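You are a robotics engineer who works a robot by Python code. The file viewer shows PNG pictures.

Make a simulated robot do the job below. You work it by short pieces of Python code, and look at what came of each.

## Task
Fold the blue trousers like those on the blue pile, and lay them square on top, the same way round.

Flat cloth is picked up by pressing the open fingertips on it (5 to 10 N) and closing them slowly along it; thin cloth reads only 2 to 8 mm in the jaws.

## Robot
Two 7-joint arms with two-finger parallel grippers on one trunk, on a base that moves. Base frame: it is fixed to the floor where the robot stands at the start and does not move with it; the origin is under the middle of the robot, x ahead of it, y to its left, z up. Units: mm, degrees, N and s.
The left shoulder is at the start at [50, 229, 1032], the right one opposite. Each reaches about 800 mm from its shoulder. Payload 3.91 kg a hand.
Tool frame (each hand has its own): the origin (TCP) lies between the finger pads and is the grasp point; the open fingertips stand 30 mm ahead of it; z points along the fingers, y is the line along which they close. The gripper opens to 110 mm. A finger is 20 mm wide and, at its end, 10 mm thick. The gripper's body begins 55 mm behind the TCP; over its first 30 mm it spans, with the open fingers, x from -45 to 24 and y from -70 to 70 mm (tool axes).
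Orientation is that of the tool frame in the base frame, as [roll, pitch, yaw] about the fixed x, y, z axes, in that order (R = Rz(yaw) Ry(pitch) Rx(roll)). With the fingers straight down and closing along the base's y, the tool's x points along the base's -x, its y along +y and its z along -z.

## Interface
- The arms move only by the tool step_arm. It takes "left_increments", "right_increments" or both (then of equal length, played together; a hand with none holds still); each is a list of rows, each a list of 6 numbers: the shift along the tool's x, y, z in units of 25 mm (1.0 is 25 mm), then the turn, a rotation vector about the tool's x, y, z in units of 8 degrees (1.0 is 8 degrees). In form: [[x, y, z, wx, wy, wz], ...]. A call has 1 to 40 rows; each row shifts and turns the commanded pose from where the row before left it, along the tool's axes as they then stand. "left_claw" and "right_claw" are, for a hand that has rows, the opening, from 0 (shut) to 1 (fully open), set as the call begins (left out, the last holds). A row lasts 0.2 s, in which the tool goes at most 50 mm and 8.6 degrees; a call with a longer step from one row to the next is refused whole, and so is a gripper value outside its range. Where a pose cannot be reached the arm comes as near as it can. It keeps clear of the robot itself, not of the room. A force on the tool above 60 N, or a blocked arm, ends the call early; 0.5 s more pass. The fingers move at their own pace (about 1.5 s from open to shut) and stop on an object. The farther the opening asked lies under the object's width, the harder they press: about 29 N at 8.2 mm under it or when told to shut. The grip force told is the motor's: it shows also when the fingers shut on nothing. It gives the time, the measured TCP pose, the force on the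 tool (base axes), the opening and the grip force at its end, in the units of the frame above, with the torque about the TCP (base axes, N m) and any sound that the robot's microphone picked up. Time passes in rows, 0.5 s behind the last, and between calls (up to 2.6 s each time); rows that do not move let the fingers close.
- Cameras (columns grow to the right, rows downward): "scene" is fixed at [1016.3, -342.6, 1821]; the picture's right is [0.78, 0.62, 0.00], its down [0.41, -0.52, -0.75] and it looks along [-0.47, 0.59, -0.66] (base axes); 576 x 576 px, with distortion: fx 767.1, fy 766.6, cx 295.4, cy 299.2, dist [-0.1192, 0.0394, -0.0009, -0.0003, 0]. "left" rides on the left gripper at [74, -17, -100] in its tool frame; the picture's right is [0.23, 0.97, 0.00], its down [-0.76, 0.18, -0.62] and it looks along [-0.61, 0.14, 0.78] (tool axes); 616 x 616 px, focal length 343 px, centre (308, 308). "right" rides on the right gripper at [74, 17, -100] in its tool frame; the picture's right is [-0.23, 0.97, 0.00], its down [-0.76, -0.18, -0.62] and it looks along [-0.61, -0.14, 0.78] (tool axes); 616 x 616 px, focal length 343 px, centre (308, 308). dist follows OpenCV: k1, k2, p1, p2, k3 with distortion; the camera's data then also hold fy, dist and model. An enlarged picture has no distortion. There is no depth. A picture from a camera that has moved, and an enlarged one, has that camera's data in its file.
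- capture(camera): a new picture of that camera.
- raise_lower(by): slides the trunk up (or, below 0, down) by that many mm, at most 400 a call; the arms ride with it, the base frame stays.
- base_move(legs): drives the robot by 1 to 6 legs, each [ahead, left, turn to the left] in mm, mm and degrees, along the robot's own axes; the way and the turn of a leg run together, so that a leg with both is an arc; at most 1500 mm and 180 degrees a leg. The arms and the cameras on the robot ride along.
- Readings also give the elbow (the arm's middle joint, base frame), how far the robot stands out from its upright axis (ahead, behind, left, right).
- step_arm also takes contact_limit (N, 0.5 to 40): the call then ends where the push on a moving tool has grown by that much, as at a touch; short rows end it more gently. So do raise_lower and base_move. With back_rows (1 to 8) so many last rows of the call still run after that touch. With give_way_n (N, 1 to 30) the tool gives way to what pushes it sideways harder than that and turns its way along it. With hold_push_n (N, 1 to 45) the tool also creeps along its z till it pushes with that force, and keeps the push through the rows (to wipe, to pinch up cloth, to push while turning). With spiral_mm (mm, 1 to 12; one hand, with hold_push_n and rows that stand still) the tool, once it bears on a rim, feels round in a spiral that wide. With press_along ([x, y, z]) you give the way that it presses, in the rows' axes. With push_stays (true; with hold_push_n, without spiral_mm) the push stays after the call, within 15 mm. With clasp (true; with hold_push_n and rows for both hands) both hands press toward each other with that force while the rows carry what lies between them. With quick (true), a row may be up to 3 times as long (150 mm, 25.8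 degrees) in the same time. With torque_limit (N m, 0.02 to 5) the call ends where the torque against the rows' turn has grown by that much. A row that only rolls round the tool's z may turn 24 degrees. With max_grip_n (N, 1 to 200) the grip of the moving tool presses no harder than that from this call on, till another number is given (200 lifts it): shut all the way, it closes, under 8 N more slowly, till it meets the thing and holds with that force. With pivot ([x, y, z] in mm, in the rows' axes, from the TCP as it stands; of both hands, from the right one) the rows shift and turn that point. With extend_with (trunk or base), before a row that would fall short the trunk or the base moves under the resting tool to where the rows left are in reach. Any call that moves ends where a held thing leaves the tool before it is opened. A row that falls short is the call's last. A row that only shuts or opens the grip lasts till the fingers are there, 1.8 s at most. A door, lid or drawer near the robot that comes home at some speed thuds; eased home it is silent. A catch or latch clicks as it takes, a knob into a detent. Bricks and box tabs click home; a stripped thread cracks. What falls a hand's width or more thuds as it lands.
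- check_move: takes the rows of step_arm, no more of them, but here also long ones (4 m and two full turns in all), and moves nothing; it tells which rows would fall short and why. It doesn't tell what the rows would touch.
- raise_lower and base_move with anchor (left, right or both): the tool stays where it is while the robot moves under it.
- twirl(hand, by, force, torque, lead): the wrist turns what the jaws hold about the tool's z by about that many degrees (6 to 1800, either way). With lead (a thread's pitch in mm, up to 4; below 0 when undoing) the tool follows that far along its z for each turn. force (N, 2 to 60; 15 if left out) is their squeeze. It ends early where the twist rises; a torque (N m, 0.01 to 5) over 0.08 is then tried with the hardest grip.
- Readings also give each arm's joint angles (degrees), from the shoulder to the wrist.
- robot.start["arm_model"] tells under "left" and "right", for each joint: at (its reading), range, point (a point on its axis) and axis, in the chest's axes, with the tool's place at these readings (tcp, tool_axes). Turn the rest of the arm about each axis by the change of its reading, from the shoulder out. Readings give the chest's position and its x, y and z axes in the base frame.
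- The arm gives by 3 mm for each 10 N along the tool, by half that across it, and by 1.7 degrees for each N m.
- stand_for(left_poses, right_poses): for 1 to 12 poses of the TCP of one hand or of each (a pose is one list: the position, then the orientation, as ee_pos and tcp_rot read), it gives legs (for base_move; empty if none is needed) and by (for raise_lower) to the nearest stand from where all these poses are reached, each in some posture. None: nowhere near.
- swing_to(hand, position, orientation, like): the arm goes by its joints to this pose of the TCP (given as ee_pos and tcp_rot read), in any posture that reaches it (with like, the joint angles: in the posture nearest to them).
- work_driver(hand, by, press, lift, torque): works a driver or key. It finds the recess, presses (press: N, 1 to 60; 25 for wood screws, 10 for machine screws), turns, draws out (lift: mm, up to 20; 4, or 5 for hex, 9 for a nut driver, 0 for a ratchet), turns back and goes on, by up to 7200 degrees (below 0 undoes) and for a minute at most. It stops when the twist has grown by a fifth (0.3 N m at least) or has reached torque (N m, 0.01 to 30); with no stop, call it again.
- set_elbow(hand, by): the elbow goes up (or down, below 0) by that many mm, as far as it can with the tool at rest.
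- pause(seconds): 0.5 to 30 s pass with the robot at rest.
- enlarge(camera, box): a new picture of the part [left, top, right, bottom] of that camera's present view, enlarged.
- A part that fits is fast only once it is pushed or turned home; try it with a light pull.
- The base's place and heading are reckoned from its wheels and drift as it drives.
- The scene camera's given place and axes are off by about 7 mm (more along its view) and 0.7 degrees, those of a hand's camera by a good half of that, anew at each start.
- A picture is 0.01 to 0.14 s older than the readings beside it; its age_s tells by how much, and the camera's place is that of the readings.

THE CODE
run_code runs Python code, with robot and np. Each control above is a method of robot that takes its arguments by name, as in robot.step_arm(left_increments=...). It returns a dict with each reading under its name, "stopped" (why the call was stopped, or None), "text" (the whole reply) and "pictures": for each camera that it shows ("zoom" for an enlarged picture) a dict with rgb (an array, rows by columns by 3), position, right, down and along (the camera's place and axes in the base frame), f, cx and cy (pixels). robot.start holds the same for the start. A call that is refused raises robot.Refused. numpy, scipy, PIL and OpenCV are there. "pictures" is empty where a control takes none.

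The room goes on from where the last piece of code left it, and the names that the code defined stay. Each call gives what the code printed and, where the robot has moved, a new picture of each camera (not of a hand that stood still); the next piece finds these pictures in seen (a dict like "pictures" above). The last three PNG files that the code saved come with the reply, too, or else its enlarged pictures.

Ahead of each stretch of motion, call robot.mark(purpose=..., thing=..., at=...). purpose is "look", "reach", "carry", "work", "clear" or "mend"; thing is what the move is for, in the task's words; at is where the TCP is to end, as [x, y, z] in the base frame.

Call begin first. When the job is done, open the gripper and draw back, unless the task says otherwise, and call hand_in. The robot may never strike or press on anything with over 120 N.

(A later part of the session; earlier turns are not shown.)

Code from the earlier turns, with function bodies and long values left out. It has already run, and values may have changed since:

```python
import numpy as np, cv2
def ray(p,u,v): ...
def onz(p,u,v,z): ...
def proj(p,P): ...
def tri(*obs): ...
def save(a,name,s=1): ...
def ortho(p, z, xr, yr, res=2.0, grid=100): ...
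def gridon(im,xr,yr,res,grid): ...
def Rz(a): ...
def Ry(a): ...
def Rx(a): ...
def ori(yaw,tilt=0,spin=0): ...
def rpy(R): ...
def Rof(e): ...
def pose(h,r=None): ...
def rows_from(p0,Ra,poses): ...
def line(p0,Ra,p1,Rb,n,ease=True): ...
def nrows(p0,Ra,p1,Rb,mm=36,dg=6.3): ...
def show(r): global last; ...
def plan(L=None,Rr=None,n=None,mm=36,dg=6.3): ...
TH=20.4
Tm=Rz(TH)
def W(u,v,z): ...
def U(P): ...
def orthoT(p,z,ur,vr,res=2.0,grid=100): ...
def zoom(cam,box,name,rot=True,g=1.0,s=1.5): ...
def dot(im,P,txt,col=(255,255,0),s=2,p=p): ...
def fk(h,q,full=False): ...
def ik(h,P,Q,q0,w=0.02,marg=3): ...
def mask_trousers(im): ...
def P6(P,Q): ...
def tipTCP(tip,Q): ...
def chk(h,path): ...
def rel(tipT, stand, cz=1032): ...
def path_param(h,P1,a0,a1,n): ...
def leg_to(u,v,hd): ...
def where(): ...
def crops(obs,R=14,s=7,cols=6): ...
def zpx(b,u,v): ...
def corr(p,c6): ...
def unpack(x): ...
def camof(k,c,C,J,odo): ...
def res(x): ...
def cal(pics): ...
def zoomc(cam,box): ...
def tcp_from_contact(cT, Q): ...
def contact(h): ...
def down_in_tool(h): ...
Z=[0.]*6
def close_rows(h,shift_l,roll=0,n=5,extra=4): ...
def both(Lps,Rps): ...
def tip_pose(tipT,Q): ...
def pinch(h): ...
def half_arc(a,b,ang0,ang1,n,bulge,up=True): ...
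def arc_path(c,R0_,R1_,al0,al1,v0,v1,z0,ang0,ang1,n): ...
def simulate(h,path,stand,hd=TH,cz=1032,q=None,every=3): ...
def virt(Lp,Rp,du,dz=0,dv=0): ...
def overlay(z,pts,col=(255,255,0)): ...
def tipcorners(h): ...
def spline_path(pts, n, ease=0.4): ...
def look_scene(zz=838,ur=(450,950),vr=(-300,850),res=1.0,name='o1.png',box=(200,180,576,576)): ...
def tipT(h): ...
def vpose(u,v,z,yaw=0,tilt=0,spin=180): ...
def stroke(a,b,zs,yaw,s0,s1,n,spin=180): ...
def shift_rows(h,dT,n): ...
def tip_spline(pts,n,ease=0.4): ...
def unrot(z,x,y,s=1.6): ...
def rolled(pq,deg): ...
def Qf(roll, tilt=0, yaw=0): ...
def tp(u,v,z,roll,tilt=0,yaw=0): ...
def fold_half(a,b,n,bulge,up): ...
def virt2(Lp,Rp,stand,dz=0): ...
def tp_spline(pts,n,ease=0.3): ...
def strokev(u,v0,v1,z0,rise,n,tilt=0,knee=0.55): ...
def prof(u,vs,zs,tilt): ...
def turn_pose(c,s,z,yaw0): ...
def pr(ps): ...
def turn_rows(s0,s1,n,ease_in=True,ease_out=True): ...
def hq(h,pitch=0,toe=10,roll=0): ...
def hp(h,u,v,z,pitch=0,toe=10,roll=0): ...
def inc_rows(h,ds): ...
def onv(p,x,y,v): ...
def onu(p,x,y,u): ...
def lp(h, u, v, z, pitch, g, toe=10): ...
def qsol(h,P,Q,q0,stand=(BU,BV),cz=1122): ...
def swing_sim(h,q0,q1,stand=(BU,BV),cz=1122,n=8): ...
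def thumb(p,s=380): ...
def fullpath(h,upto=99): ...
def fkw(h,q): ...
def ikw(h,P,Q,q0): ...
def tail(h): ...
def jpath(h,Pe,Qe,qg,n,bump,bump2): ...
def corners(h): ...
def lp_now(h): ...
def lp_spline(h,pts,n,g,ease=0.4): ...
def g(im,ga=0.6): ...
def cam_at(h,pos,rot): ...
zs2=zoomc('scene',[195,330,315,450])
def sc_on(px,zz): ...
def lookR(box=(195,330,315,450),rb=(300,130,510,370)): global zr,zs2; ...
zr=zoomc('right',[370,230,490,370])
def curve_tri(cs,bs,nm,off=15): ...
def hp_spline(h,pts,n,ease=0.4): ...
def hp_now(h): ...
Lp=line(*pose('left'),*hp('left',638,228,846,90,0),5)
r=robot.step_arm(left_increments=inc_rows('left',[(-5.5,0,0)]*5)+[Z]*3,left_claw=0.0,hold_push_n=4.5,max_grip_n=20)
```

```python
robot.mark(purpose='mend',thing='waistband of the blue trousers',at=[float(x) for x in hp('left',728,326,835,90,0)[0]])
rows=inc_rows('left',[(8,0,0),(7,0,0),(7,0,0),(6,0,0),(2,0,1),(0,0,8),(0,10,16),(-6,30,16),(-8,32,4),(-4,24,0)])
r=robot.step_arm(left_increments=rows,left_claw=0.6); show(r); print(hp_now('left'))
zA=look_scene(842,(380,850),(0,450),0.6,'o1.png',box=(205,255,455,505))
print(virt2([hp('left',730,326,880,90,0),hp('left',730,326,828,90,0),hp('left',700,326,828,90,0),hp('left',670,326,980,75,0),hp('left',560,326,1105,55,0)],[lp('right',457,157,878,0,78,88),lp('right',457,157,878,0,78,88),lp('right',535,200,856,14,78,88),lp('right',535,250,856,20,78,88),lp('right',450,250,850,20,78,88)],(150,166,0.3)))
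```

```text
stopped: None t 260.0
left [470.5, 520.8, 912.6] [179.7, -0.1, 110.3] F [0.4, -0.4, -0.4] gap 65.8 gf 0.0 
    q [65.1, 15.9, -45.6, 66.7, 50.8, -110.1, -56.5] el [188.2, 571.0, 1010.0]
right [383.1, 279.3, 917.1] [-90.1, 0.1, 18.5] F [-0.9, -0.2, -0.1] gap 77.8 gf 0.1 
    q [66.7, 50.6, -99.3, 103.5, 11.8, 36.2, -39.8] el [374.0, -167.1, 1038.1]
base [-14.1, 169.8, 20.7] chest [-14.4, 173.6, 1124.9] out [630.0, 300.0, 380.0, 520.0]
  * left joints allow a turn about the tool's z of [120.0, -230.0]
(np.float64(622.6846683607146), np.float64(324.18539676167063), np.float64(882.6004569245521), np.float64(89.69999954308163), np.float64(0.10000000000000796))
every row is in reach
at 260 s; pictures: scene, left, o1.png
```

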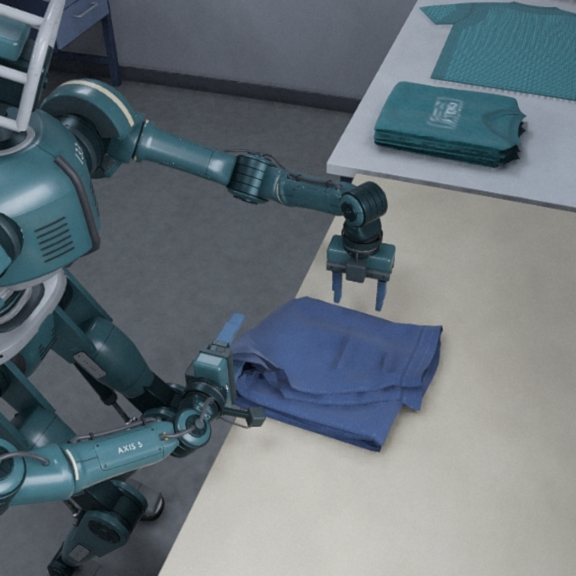

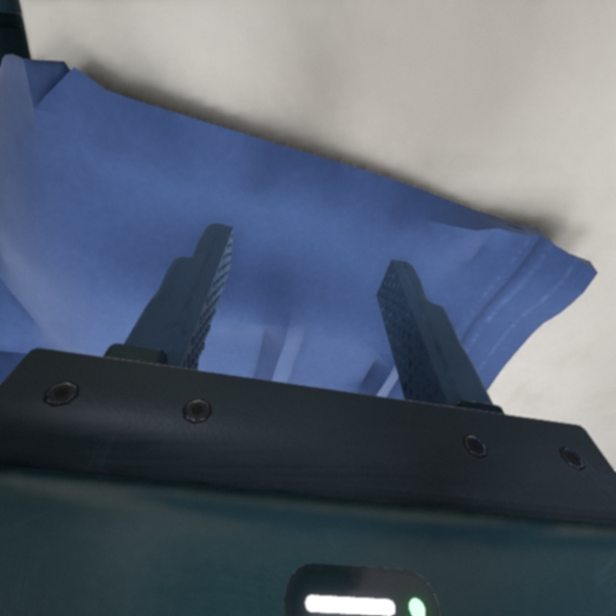

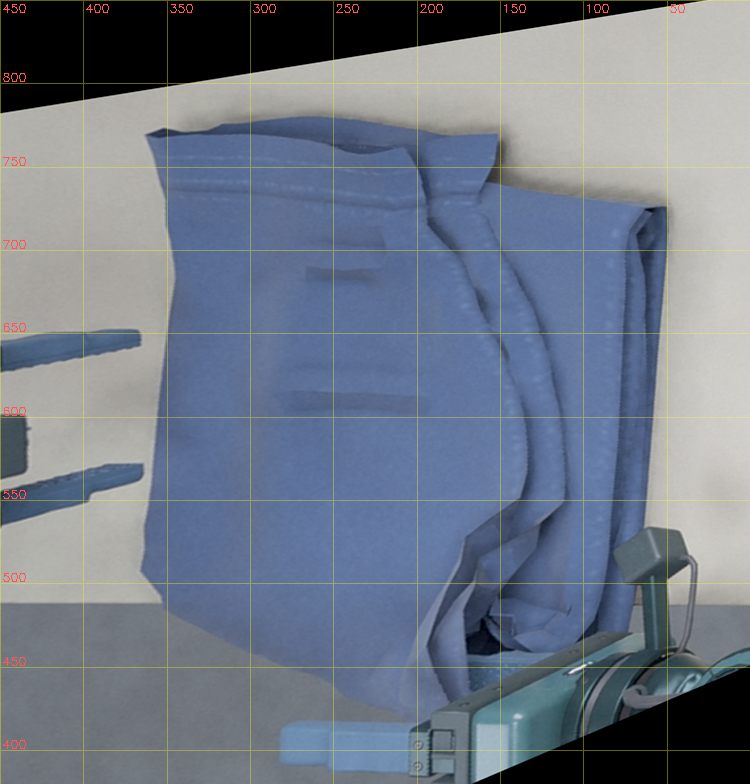

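```python
r=robot.base_move(legs=[leg_to(148,166,TH+0.3)],anchor='right'); show(r); print(hp_now('left'),lp_now('right'))
pl=cal(robot.capture(camera='left')['pictures'])['left']
o=orthoT(pl,835,(620,820),(230,420),0.3,25)
save(g(o),'o1.png'); save(g(pl['rgb']),'z1.png')
```

```text
stopped: None t 262.7
left [564.2, 555.4, 912.8] [179.7, -0.1, 110.2] F [0.4, -0.3, -0.5] gap 65.8 gf 0.0 
    q [65.1, 15.8, -45.6, 66.7, 50.7, -110.1, -56.5] el [281.8, 606.0, 1009.9]
right [381.0, 277.1, 917.1] [-90.0, 0.1, 18.3] F [-0.6, 0.2, 0.0] gap 77.8 gf 0.0 
    q [56.2, 60.6, -96.9, 123.3, 10.8, 26.2, -49.3] el [426.9, -181.9, 1028.9]
base [76.7, 210.4, 20.6] chest [78.0, 209.6, 1124.6] out [630.0, 300.0, 380.0, 550.0]
(np.float64(722.568674279308), np.float64(323.9538783713429), np.float64(882.800456924552), np.float64(89.69999954308163), np.float64(0.19999999999999962)) (array([454.7, 156.9, 878.2]), np.float64(-1.2722218725854067e-14))
at 263 s; pictures: scene, left, o1.png, z1.png
```

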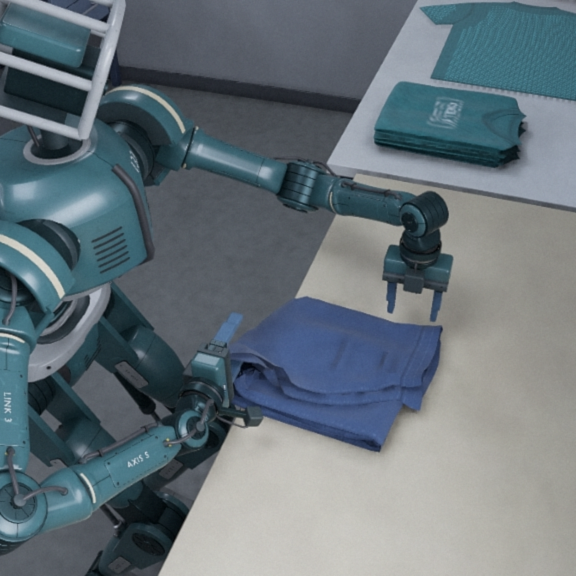

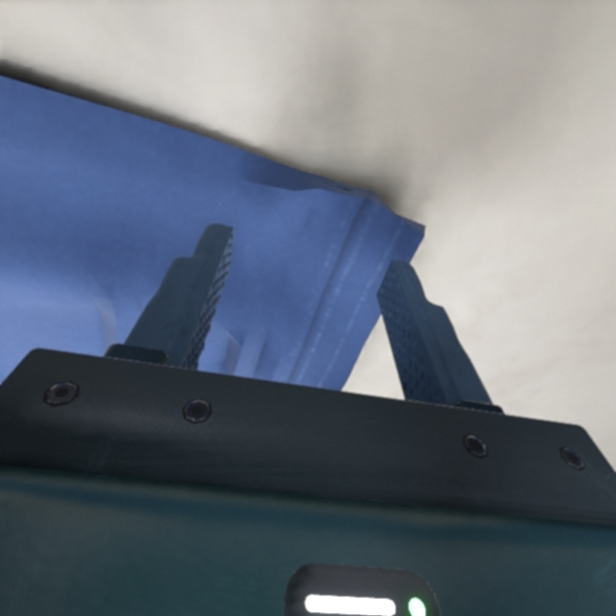

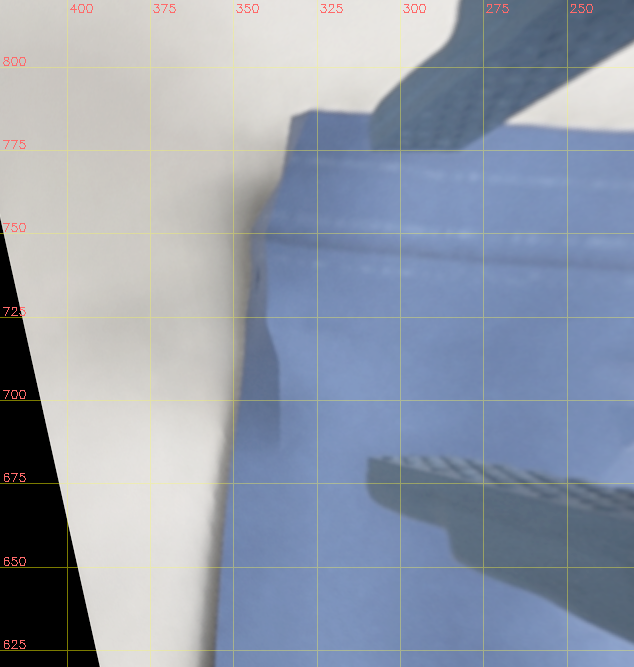

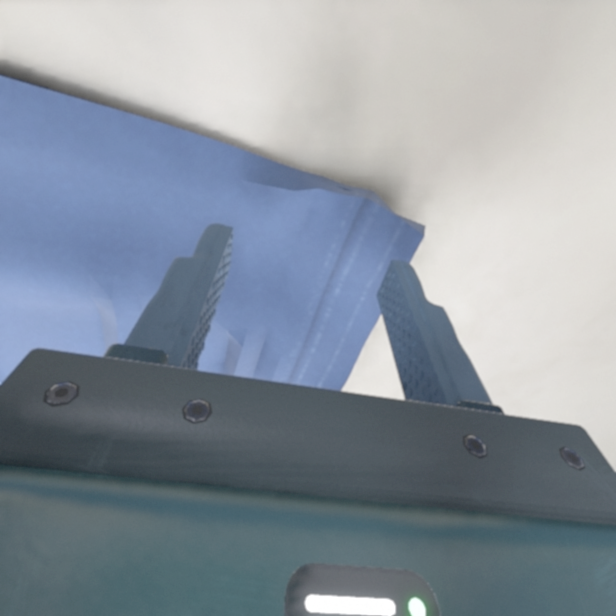

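```python
Lp=line(*pose('left'),*hp('left',727,322,833,90,0),4)
r=robot.step_arm(left_increments=rows_from(*pose('left'),Lp)); show(r)
r=robot.step_arm(left_increments=[Z]*6,hold_push_n=8.5); show(r); print(hp_now('left'),Tm.T@np.array(r['left_wrist_torque'])*1000)
```

```text
stopped: None t 263.9
left [569.1, 554.9, 863.0] [179.7, -0.1, 110.2] F [0.6, -0.5, 0.8] gap 65.8 gf 0.1 
    q [61.5, 15.0, -47.2, 63.3, 48.6, -104.0, -58.2] el [277.0, 598.9, 991.9]
right [381.1, 277.2, 917.1] [-90.0, 0.1, 18.3] F [-0.6, 0.3, 0.0] gap 77.8 gf 0.0 
    q [56.3, 60.6, -96.9, 123.3, 10.8, 26.2, -49.2] el [426.9, -181.9, 1028.9]
base [76.9, 210.5, 20.6] chest [78.1, 209.6, 1124.6] out [640.0, 300.0, 370.0, 550.0]
  * left joints allow a turn about the tool's z of [120.0, -260.0]
stopped: None t 265.4
left [569.6, 555.1, 860.3] [179.8, 0.2, 110.2] F [-0.5, -1.2, 8.7] gap 65.6 gf 0.1 
    q [61.4, 14.9, -47.2, 62.7, 48.6, -103.5, -58.5] el [277.0, 598.9, 991.2]
right [380.7, 276.9, 917.1] [-90.0, 0.0, 18.3] F [-0.5, 0.0, 0.2] gap 77.8 gf 0.1 
    q [56.2, 60.6, -96.9, 123.2, 10.8, 26.2, -49.3] el [426.9, -181.9, 1028.9]
base [76.8, 210.5, 20.6] chest [77.5, 209.2, 1124.6] out [640.0, 300.0, 370.0, 550.0]
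  * left joints allow a turn about the tool's z of [120.0, -260.0]
(np.float64(727.4725180501983), np.float64(321.63351040653794), np.float64(830.300365539419), np.float64(89.79999878153404), np.float64(0.20000000000000928)) [ 93.7 -34.9  20. ]
at 265 s; pictures: scene, left
```

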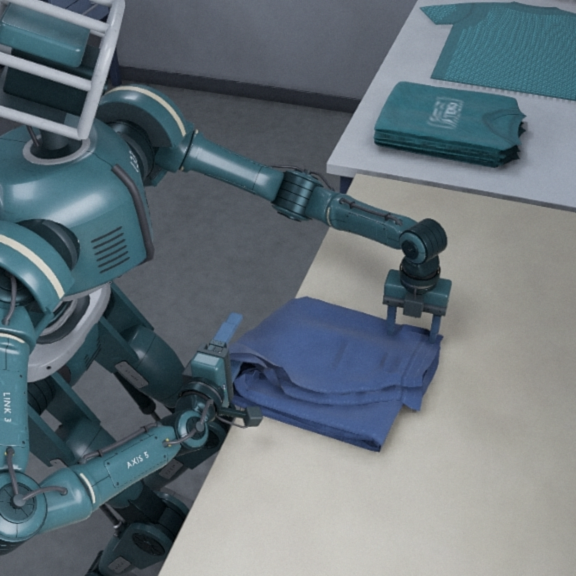

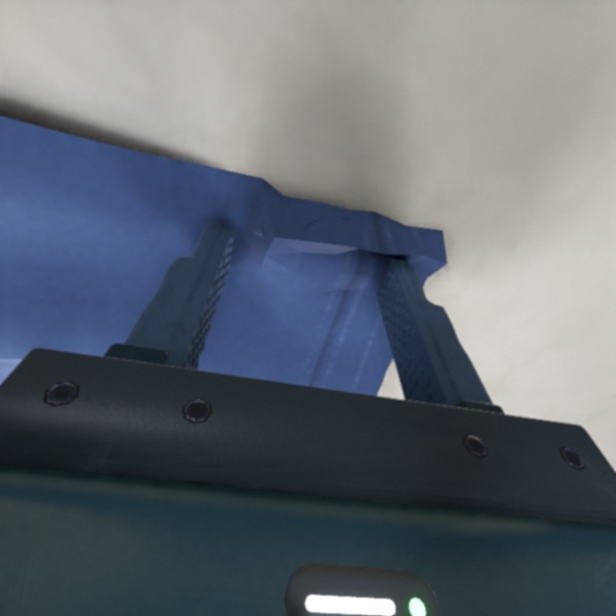

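```python
r=robot.step_arm(left_increments=inc_rows('left',[(-5.2,0,0)]*5)+[Z]*3,left_claw=0.0,hold_push_n=8.5,max_grip_n=25); show(r); print(hp_now('left'))
lookR(box=(190,230,470,510),rb=(316,0,616,340))
```

```text
stopped: None t 267.2
left [546.1, 545.2, 861.6] [179.4, 0.1, 110.6] F [1.7, -0.9, 11.4] gap 13.8 gf 16.7 
    q [57.8, 17.8, -46.4, 72.3, 49.0, -106.3, -53.9] el [260.1, 608.9, 977.0]
right [380.6, 276.7, 917.3] [-90.0, 0.0, 18.3] F [-0.4, 0.1, -0.1] gap 77.8 gf 0.4 
    q [56.2, 60.6, -96.9, 123.3, 10.8, 26.2, -49.3] el [426.9, -181.9, 1028.9]
base [76.8, 210.5, 20.6] chest [77.5, 209.0, 1124.9] out [610.0, 300.0, 380.0, 550.0]
  * left joints allow a turn about the tool's z of [120.0, -240.0]
(np.float64(702.2055090308987), np.float64(320.5996855679009), np.float64(831.6016906091305), np.float64(89.3999990862134), np.float64(-0.19999999999998455))
at 267 s; pictures: scene, left, z1.png, z2.png
```

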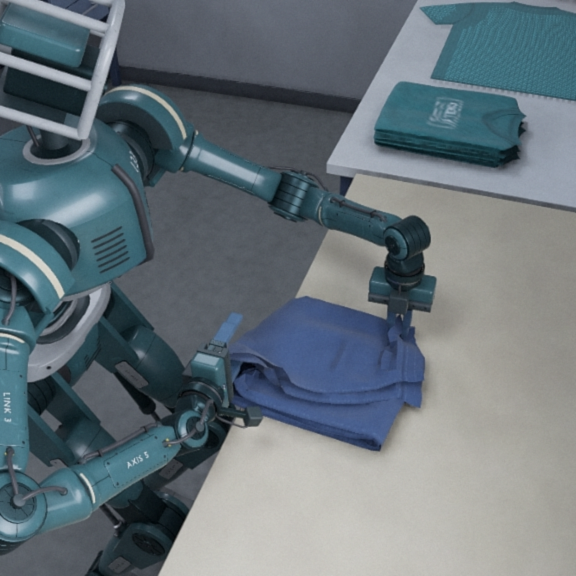

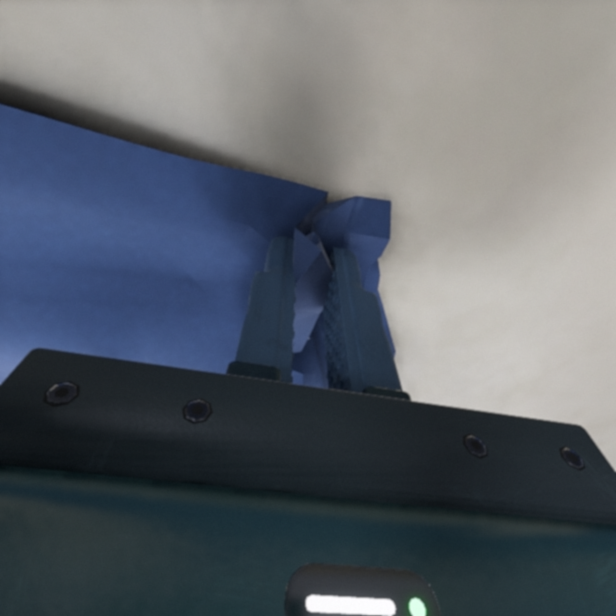

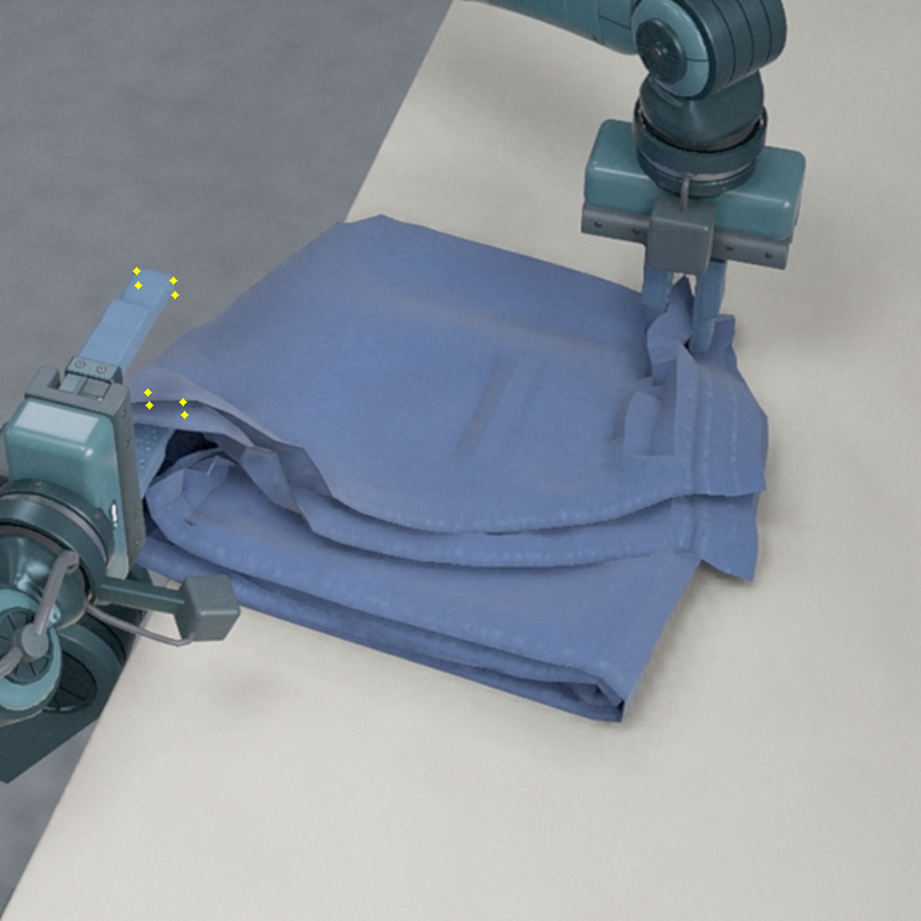

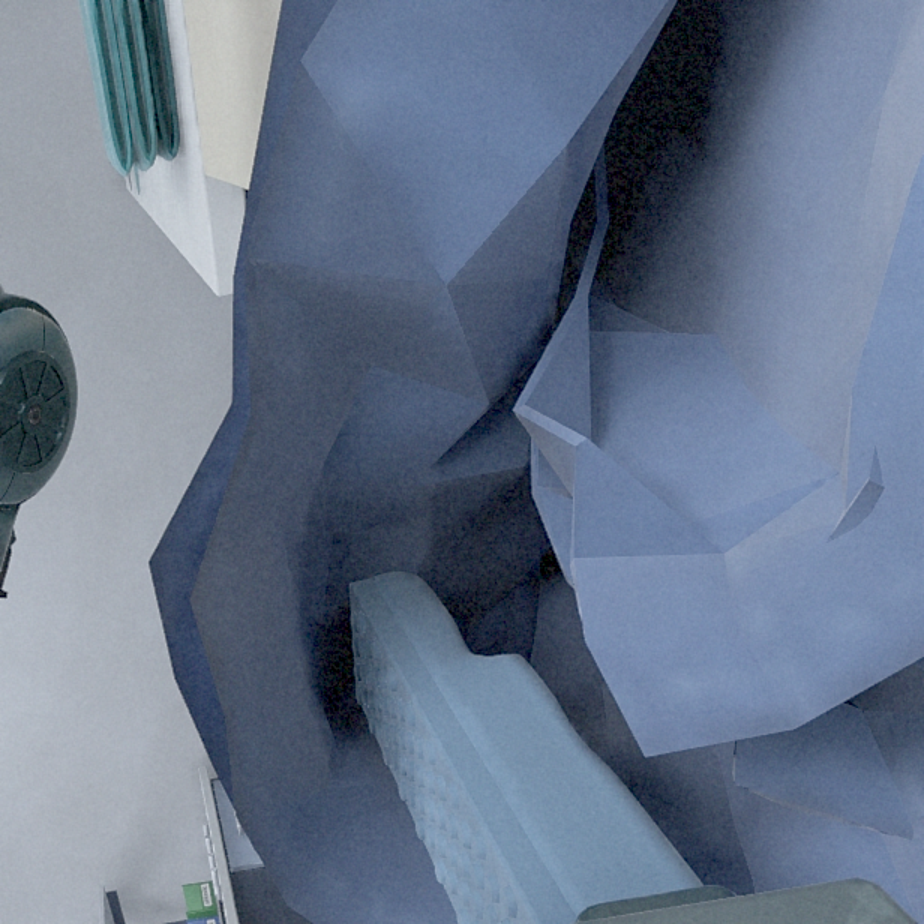

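```python
l=hp_now('left')
pts=[(l[0],l[1],l[2]-4,90,0),(701,321,875,88,0),(686,322,955,82,0),(630,324,1050,72,0),(545,326,1112,62,0)]
Lp=hp_spline('left',pts,16,0.5)
kw=dict(left_increments=rows_from(*hp('left',*pts[0]),Lp)); print(robot.check_move(**kw)['text'])
robot.mark(purpose='mend',thing='waist part of the blue trousers (lift it off the hem)',at=[float(x) for x in Lp[-1][0]])
r=robot.step_arm(**kw); show(r); print(hp_now('left'))
lookR(box=(170,200,450,480),rb=(260,0,616,356))
```

```text
every row is in reach
stopped: None t 270.9
left [382.1, 491.9, 1136.4] [152.4, 0.0, 110.5] F [0.8, -0.5, -2.2] gap 8.2 gf 22.7 
    q [109.4, 46.4, -71.3, 126.1, 92.9, -103.6, -10.9] el [169.9, 714.0, 1207.0]
right [381.2, 277.4, 917.0] [-90.0, 0.1, 18.3] F [-0.4, 0.3, 0.2] gap 77.8 gf 0.0 
    q [56.2, 60.5, -96.9, 123.2, 10.8, 26.2, -49.3] el [426.9, -181.9, 1028.9]
base [76.8, 210.5, 20.6] chest [78.3, 209.9, 1125.1] out [410.0, 300.0, 510.0, 550.0]
  * left joints allow a turn about the tool's z of [160.0, -180.0]
(np.float64(543.4968981468475), np.float64(327.88388946075287), np.float64(1109.8138926230633), np.float64(62.40000000000001), np.float64(-0.09999999999998765))
at 271 s; pictures: scene, left, z1.png, z2.png
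```

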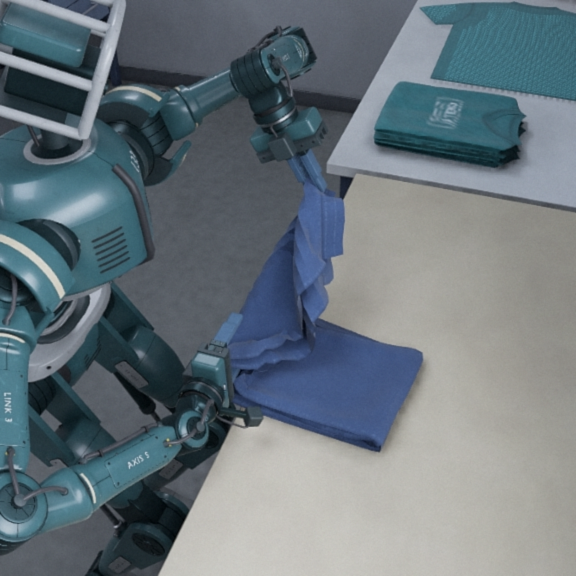

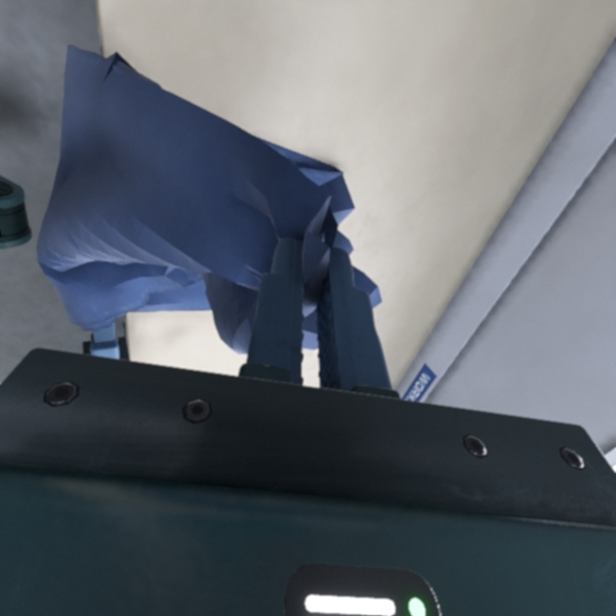

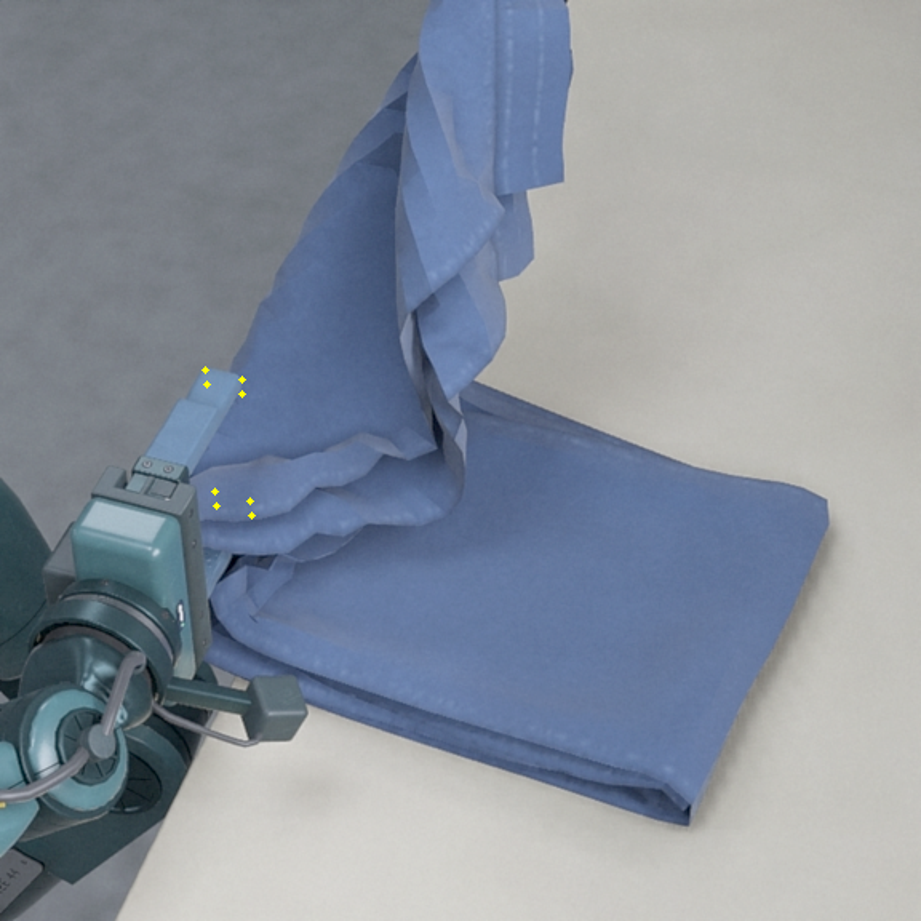

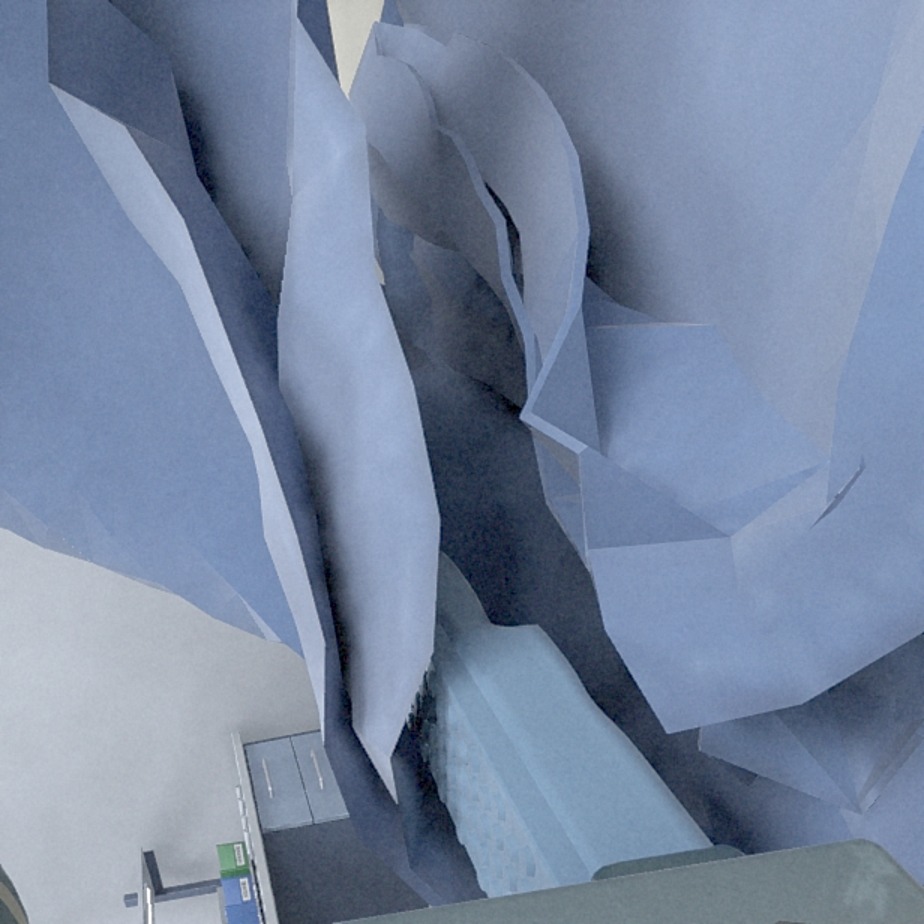

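```python
l=hp_now('left')
for pe in (75,68,60):
    Lp=hp_spline('left',[l,(480,330,1135,(62+pe)/2,0),(420,334,1140,pe,0)],8,0.5)
    kw=dict(left_increments=rows_from(*pose('left'),Lp)); c=robot.check_move(**kw)['text']; print(pe,c)
    if c.startswith('every'): break
simulate('left',Lp,(145.3,170.5),cz=1125,every=7)
if c.startswith('every'):
    robot.mark(purpose='mend',thing='waist part of the blue trousers (lift it off the hem)',at=[float(x) for x in Lp[-1][0]])
    r=robot.step_arm(**kw); show(r); print(hp_now('left'))
    lookR(box=(170,220,410,460),rb=(260,0,616,356))
```

```text
75 every row is in reach
left 0 [ 110.4   46.1  -70.5  126.1   95.3 -104.7  -10. ] 0.0 0.0 el [ 407.1  609.8 1211. ] wr [ 434.8  327.8 1311.8]
left 7 [ 119.1   46.7  -63.2  130.9  123.3 -109.9    2.6] 0.0 0.0 el [ 388.1  612.7 1242.7] wr [ 363.   333.9 1352.5]
stopped: None t 274.1
left [270.4, 457.2, 1168.2] [164.5, 0.2, 110.3] F [1.1, -0.3, -2.2] gap 8.2 gf 22.5 
    q [125.2, 48.9, -69.7, 131.4, 124.1, -105.9, -0.3] el [129.9, 710.0, 1255.8]
right [381.2, 277.3, 917.0] [-90.0, 0.1, 18.3] F [-0.7, 0.4, 0.2] gap 77.8 gf 0.0 
    q [56.2, 60.6, -96.9, 123.2, 10.8, 26.2, -49.3] el [426.9, -181.9, 1028.9]
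base [76.9, 210.5, 20.6] chest [78.2, 209.8, 1124.9] out [400.0, 300.0, 520.0, 550.0]
  * left joints allow a turn about the tool's z of [170.0, -190.0]
(np.float64(420.8251529429462), np.float64(334.1565406518659), np.float64(1139.2912625267356), np.float64(74.49991010848093), np.float64(0.09999999999999971))
at 275 s; pictures: scene, left, z1.png, z2.png
```

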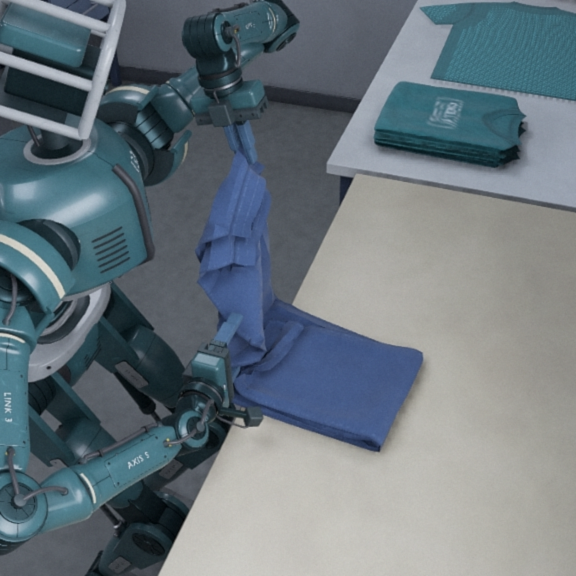

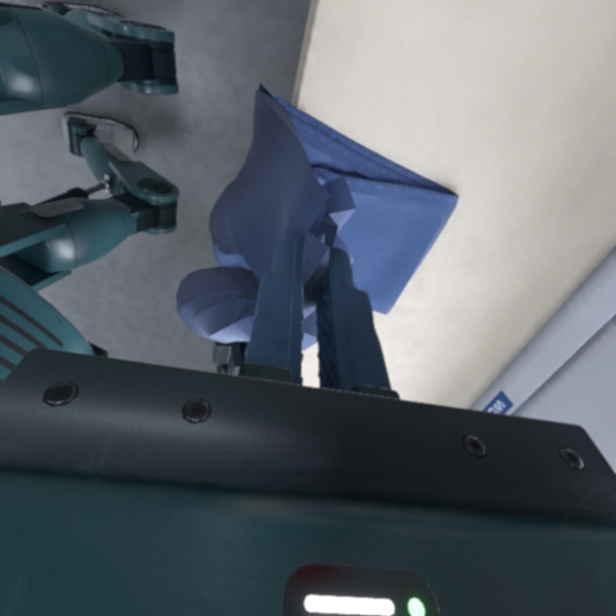

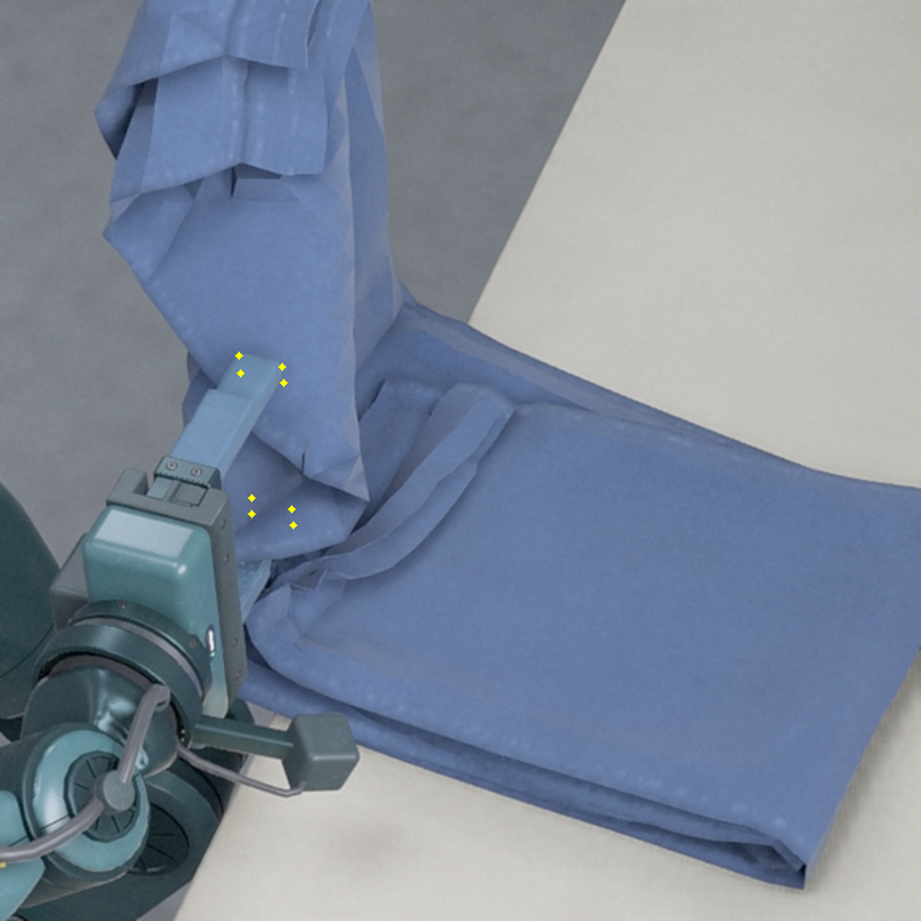

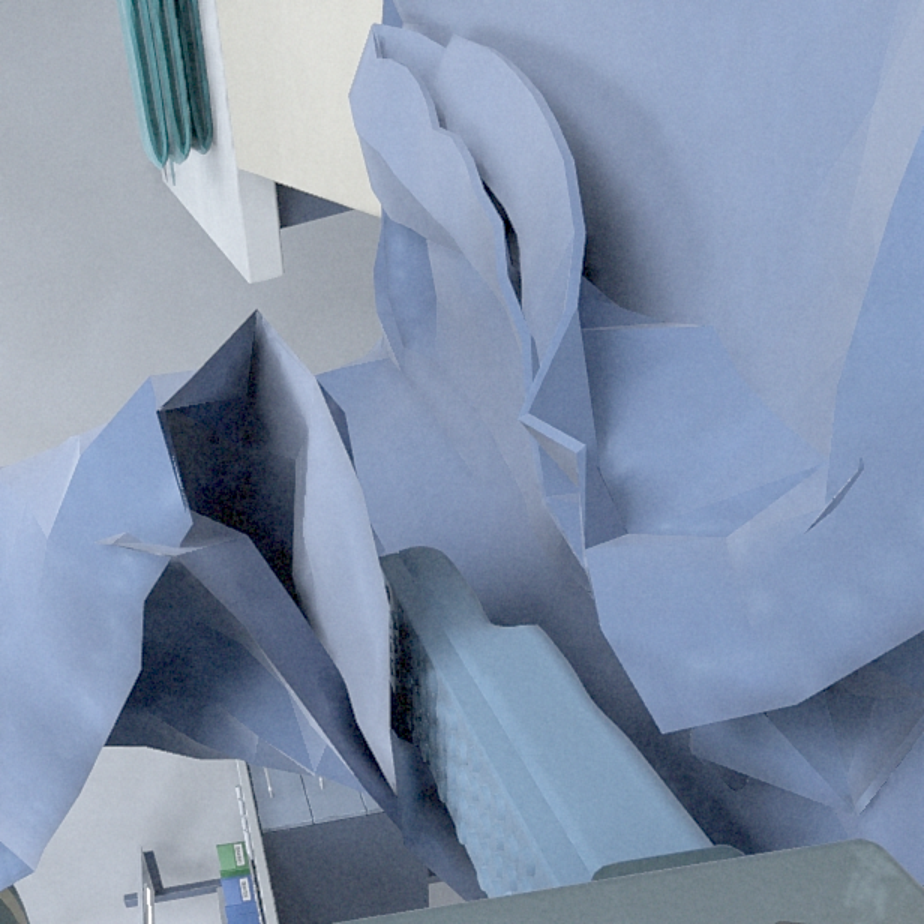

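```python
save(g(orthoT(zs2,850,(400,620),(40,380),0.35,20)),'o1.png')
for nm,a,b in [('inner end',(512,405),(385,28)),('edge',(470,470),(455,38)),('edge2',(400,560),(575,165)),('edge3',(320,580),(583,450)),('outer corner',(247,625),(663,730))]:
    t=tri((zs2,(a[0]-2)/1.6,a[1]/1.6),(zr,b[0]/1.5,b[1]/1.5)); print(nm,U(t[0]),t[1])
curve_tri([(512,405),(480,455),(440,520),(400,560),(350,580)],[(420,30),(455,38),(520,65),(555,120),(580,190),(583,270)],'flap end',off=2)
curve_tri([(490,385),(470,440),(425,495),(390,535),(330,565)],[(385,58),(430,100),(470,170),(505,250),(522,330)],'flap end upper',off=2)
```

```text
inner end [528.6 281.1 845.5] [1.0, 1.0]
edge [522.9 234.8 844.1] [1.4, 1.4]
edge2 [508.4 169.8 846.3] [1.3, 1.3]
edge3 [482.1 138.  856.5] [1.1, 1.1]
outer corner [464.6  99.9 862.2] [0.9, 0.9]
flap end (420, 30) [525.3 186.2 862.2] [0.7, 0.7]
flap end (455, 38) [523.3 188.7 856.9] [0.7, 0.7]
flap end (520, 65) [518.4 200.9 843.6] [0.1, 0.1]
flap end (555, 120) [512.3 174.  848. ] [0.0, 0.0]
flap end (580, 190) [505.3 160.8 849.5] [0.0, 0.0]
flap end (583, 270) [498.5 148.8 853.4] [0.1, 0.1]
flap end upper (385, 58) [521.8 242.5 855.2] [2.7, 2.7]
flap end upper (430, 100) [515.2 255.4 842.8] [0.4, 0.4]
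flap end upper (470, 170) [507.1 199.3 851.5] [0.1, 0.1]
flap end upper (505, 250) [499.5 168.8 855.9] [0.0, 0.0]
flap end upper (522, 330) [491.8 156.6 857.6] [0.0, 0.0]
at 275 s; pictures: o1.png
```

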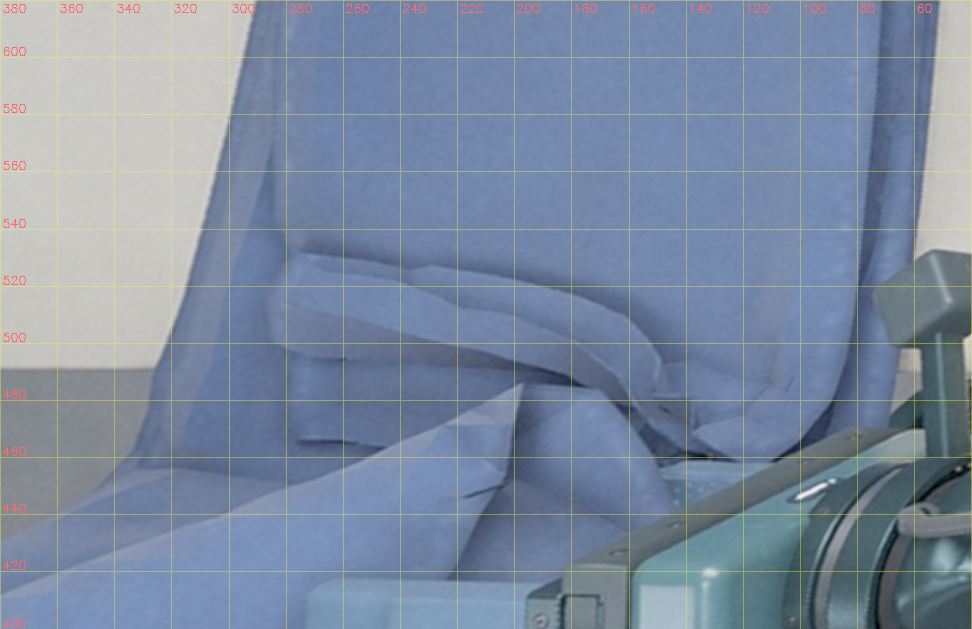

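```python
c,pt=lp_now('right'); gR=110
pts=[(c[0],c[1],c[2]-16,pt,88),(456,138,884,2,88),(468,108,890,5,88),(515,115,888,8,88),(548,190,872,10,89),(551,255,858,10,90),(550,274,851,10,90)]
Rp=lp_spline('right',pts,18,gR,0.3)
sw=lp_spline('right',[(550,274,851,10,90),(480,274,851,10,90),(450,272,851,10,90)],8,gR,0.3)
print(robot.check_move(right_increments=rows_from(*pose('right'),Rp+sw))['text'])
for P,Q in Rp[::2]+sw[-1:]:
    up=Q[:,1]*np.sign(Q[2,1]); print(U(P+30*Q[:,2]-up*gR/2),'body low',U(P+Q@np.array([0,0,-55])-70*up))
robot.mark(purpose='mend',thing='rolled-back hem of the blue trousers',at=[float(x) for x in Rp[-1][0]])
r=robot.step_arm(right_increments=rows_from(*pose('right'),Rp),right_claw=1.0); show(r); print(lp_now('right'))
lookR(box=(170,220,410,460),rb=(260,60,616,416))
```

```text
every row is in reach
[455.2 150.2 873.3] body low [452.2  65.1 859.4]
[457.8 127.9 886.7] body low [454.8  42.3 876. ]
[474.1 108.3 889.9] body low [471.1  22.3 883.3]
[511.4 113.8 888.3] body low [508.4  27.6 885. ]
[531.6 133.9 883.8] body low [528.9  47.7 882.3]
[545.1 171.9 875.8] body low [543.2  85.6 875.6]
[549.2 205.9 868.8] body low [548.1 119.6 868.8]
[550.7 236.9 862.6] body low [550.5 150.6 862.5]
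[550.8 263.2 855.3] body low [550.8 176.9 855.3]
[450. 272. 851.] body low [450.  185.7 851. ]
stopped: None t 279.6
left [269.9, 457.0, 1168.5] [164.5, -0.2, 110.3] F [0.9, -0.3, -2.4] gap 8.2 gf 22.7 
    q [125.2, 48.6, -69.6, 131.3, 124.2, -106.2, -0.2] el [131.9, 709.0, 1257.0]
right [426.8, 429.9, 910.6] [-100.0, 0.0, 20.6] F [-0.4, 0.3, 0.2] gap 109.7 gf 0.0 
    q [71.8, 31.4, -101.1, 101.5, 1.1, 16.5, -24.7] el [499.0, -31.0, 1034.9]
base [76.8, 210.5, 20.6] chest [78.2, 209.9, 1124.7] out [510.0, 300.0, 520.0, 440.0]
  * right joints allow a turn about the tool's z of [250.0, -200.0]
(array([549.8, 274.2, 851.4]), np.float64(9.999999999999993))
at 280 s; pictures: scene, right, z1.png, z2.png
```

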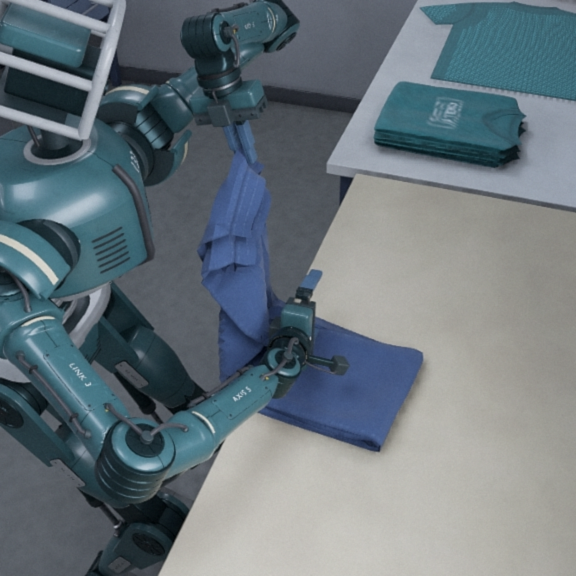

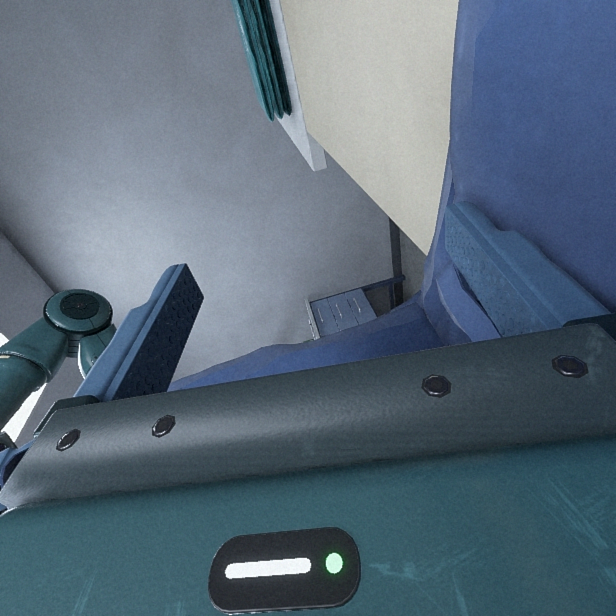

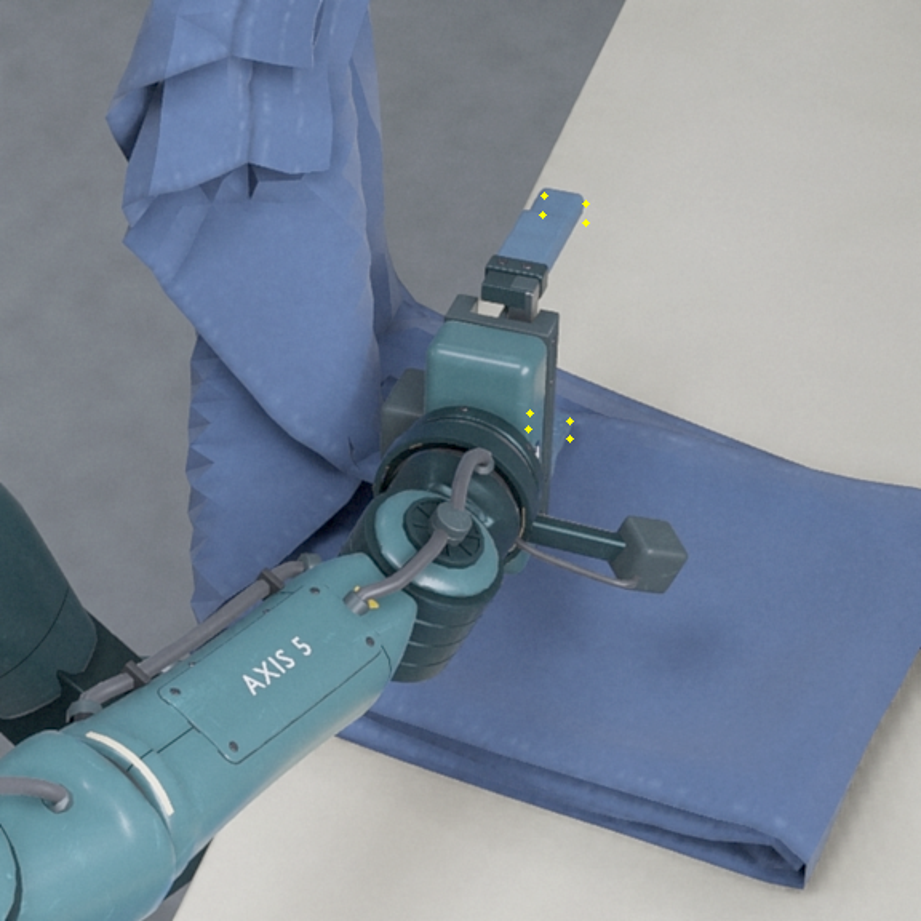

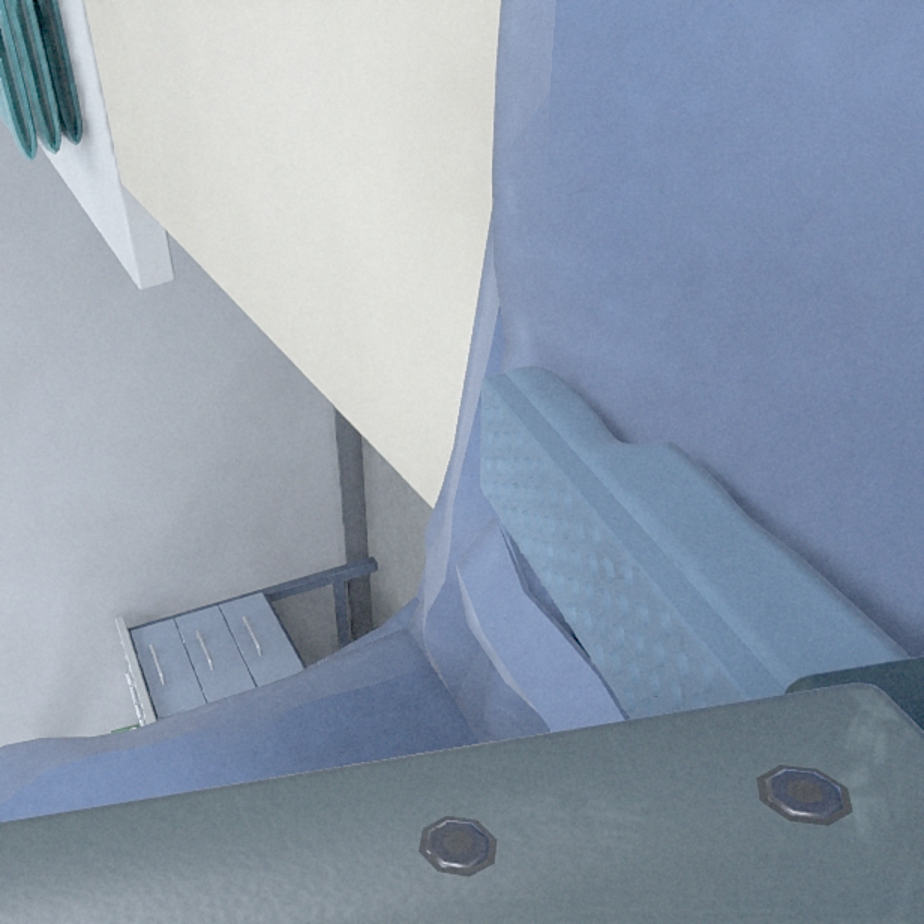

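```python
c,pt=lp_now('right')
sw=lp_spline('right',[(*c,pt,90),(500,274,850.5,10,93),(455,272,850,10,98)],12,gR,0.3)
kw=dict(right_increments=rows_from(*pose('right'),sw)); print(robot.check_move(**kw)['text'])
robot.mark(purpose='mend',thing='rolled-back hem of the blue trousers',at=[float(x) for x in sw[-1][0]])
r=robot.step_arm(**kw); show(r); print(lp_now('right'))
lookR(box=(150,220,390,460),rb=(260,0,616,356))
save(g(robot.capture(camera='left')['pictures']['left']['rgb']),'z3.png')
```

```text
every row is in reach
stopped: None t 282.6
left [270.7, 457.1, 1168.1] [164.7, -0.1, 110.2] F [0.8, -0.4, -2.2] gap 8.2 gf 22.6 
    q [124.9, 48.6, -69.6, 131.1, 124.2, -106.2, -0.4] el [132.0, 709.0, 1256.0]
right [340.6, 395.5, 909.2] [-100.0, -0.1, 28.2] F [-0.1, 0.3, 0.5] gap 109.7 gf 0.0 
    q [70.2, 34.5, -104.5, 115.0, -2.5, 12.4, -26.6] el [494.0, -49.1, 1030.0]
base [76.8, 210.5, 20.6] chest [78.2, 209.8, 1124.7] out [430.0, 300.0, 520.0, 450.0]
  * right joints allow a turn about the tool's z of [260.0, -200.0]
(array([454.5, 271.8, 850. ]), np.float64(9.999984612572407))
at 283 s; pictures: scene, right, z1.png, z2.png, z3.png
```

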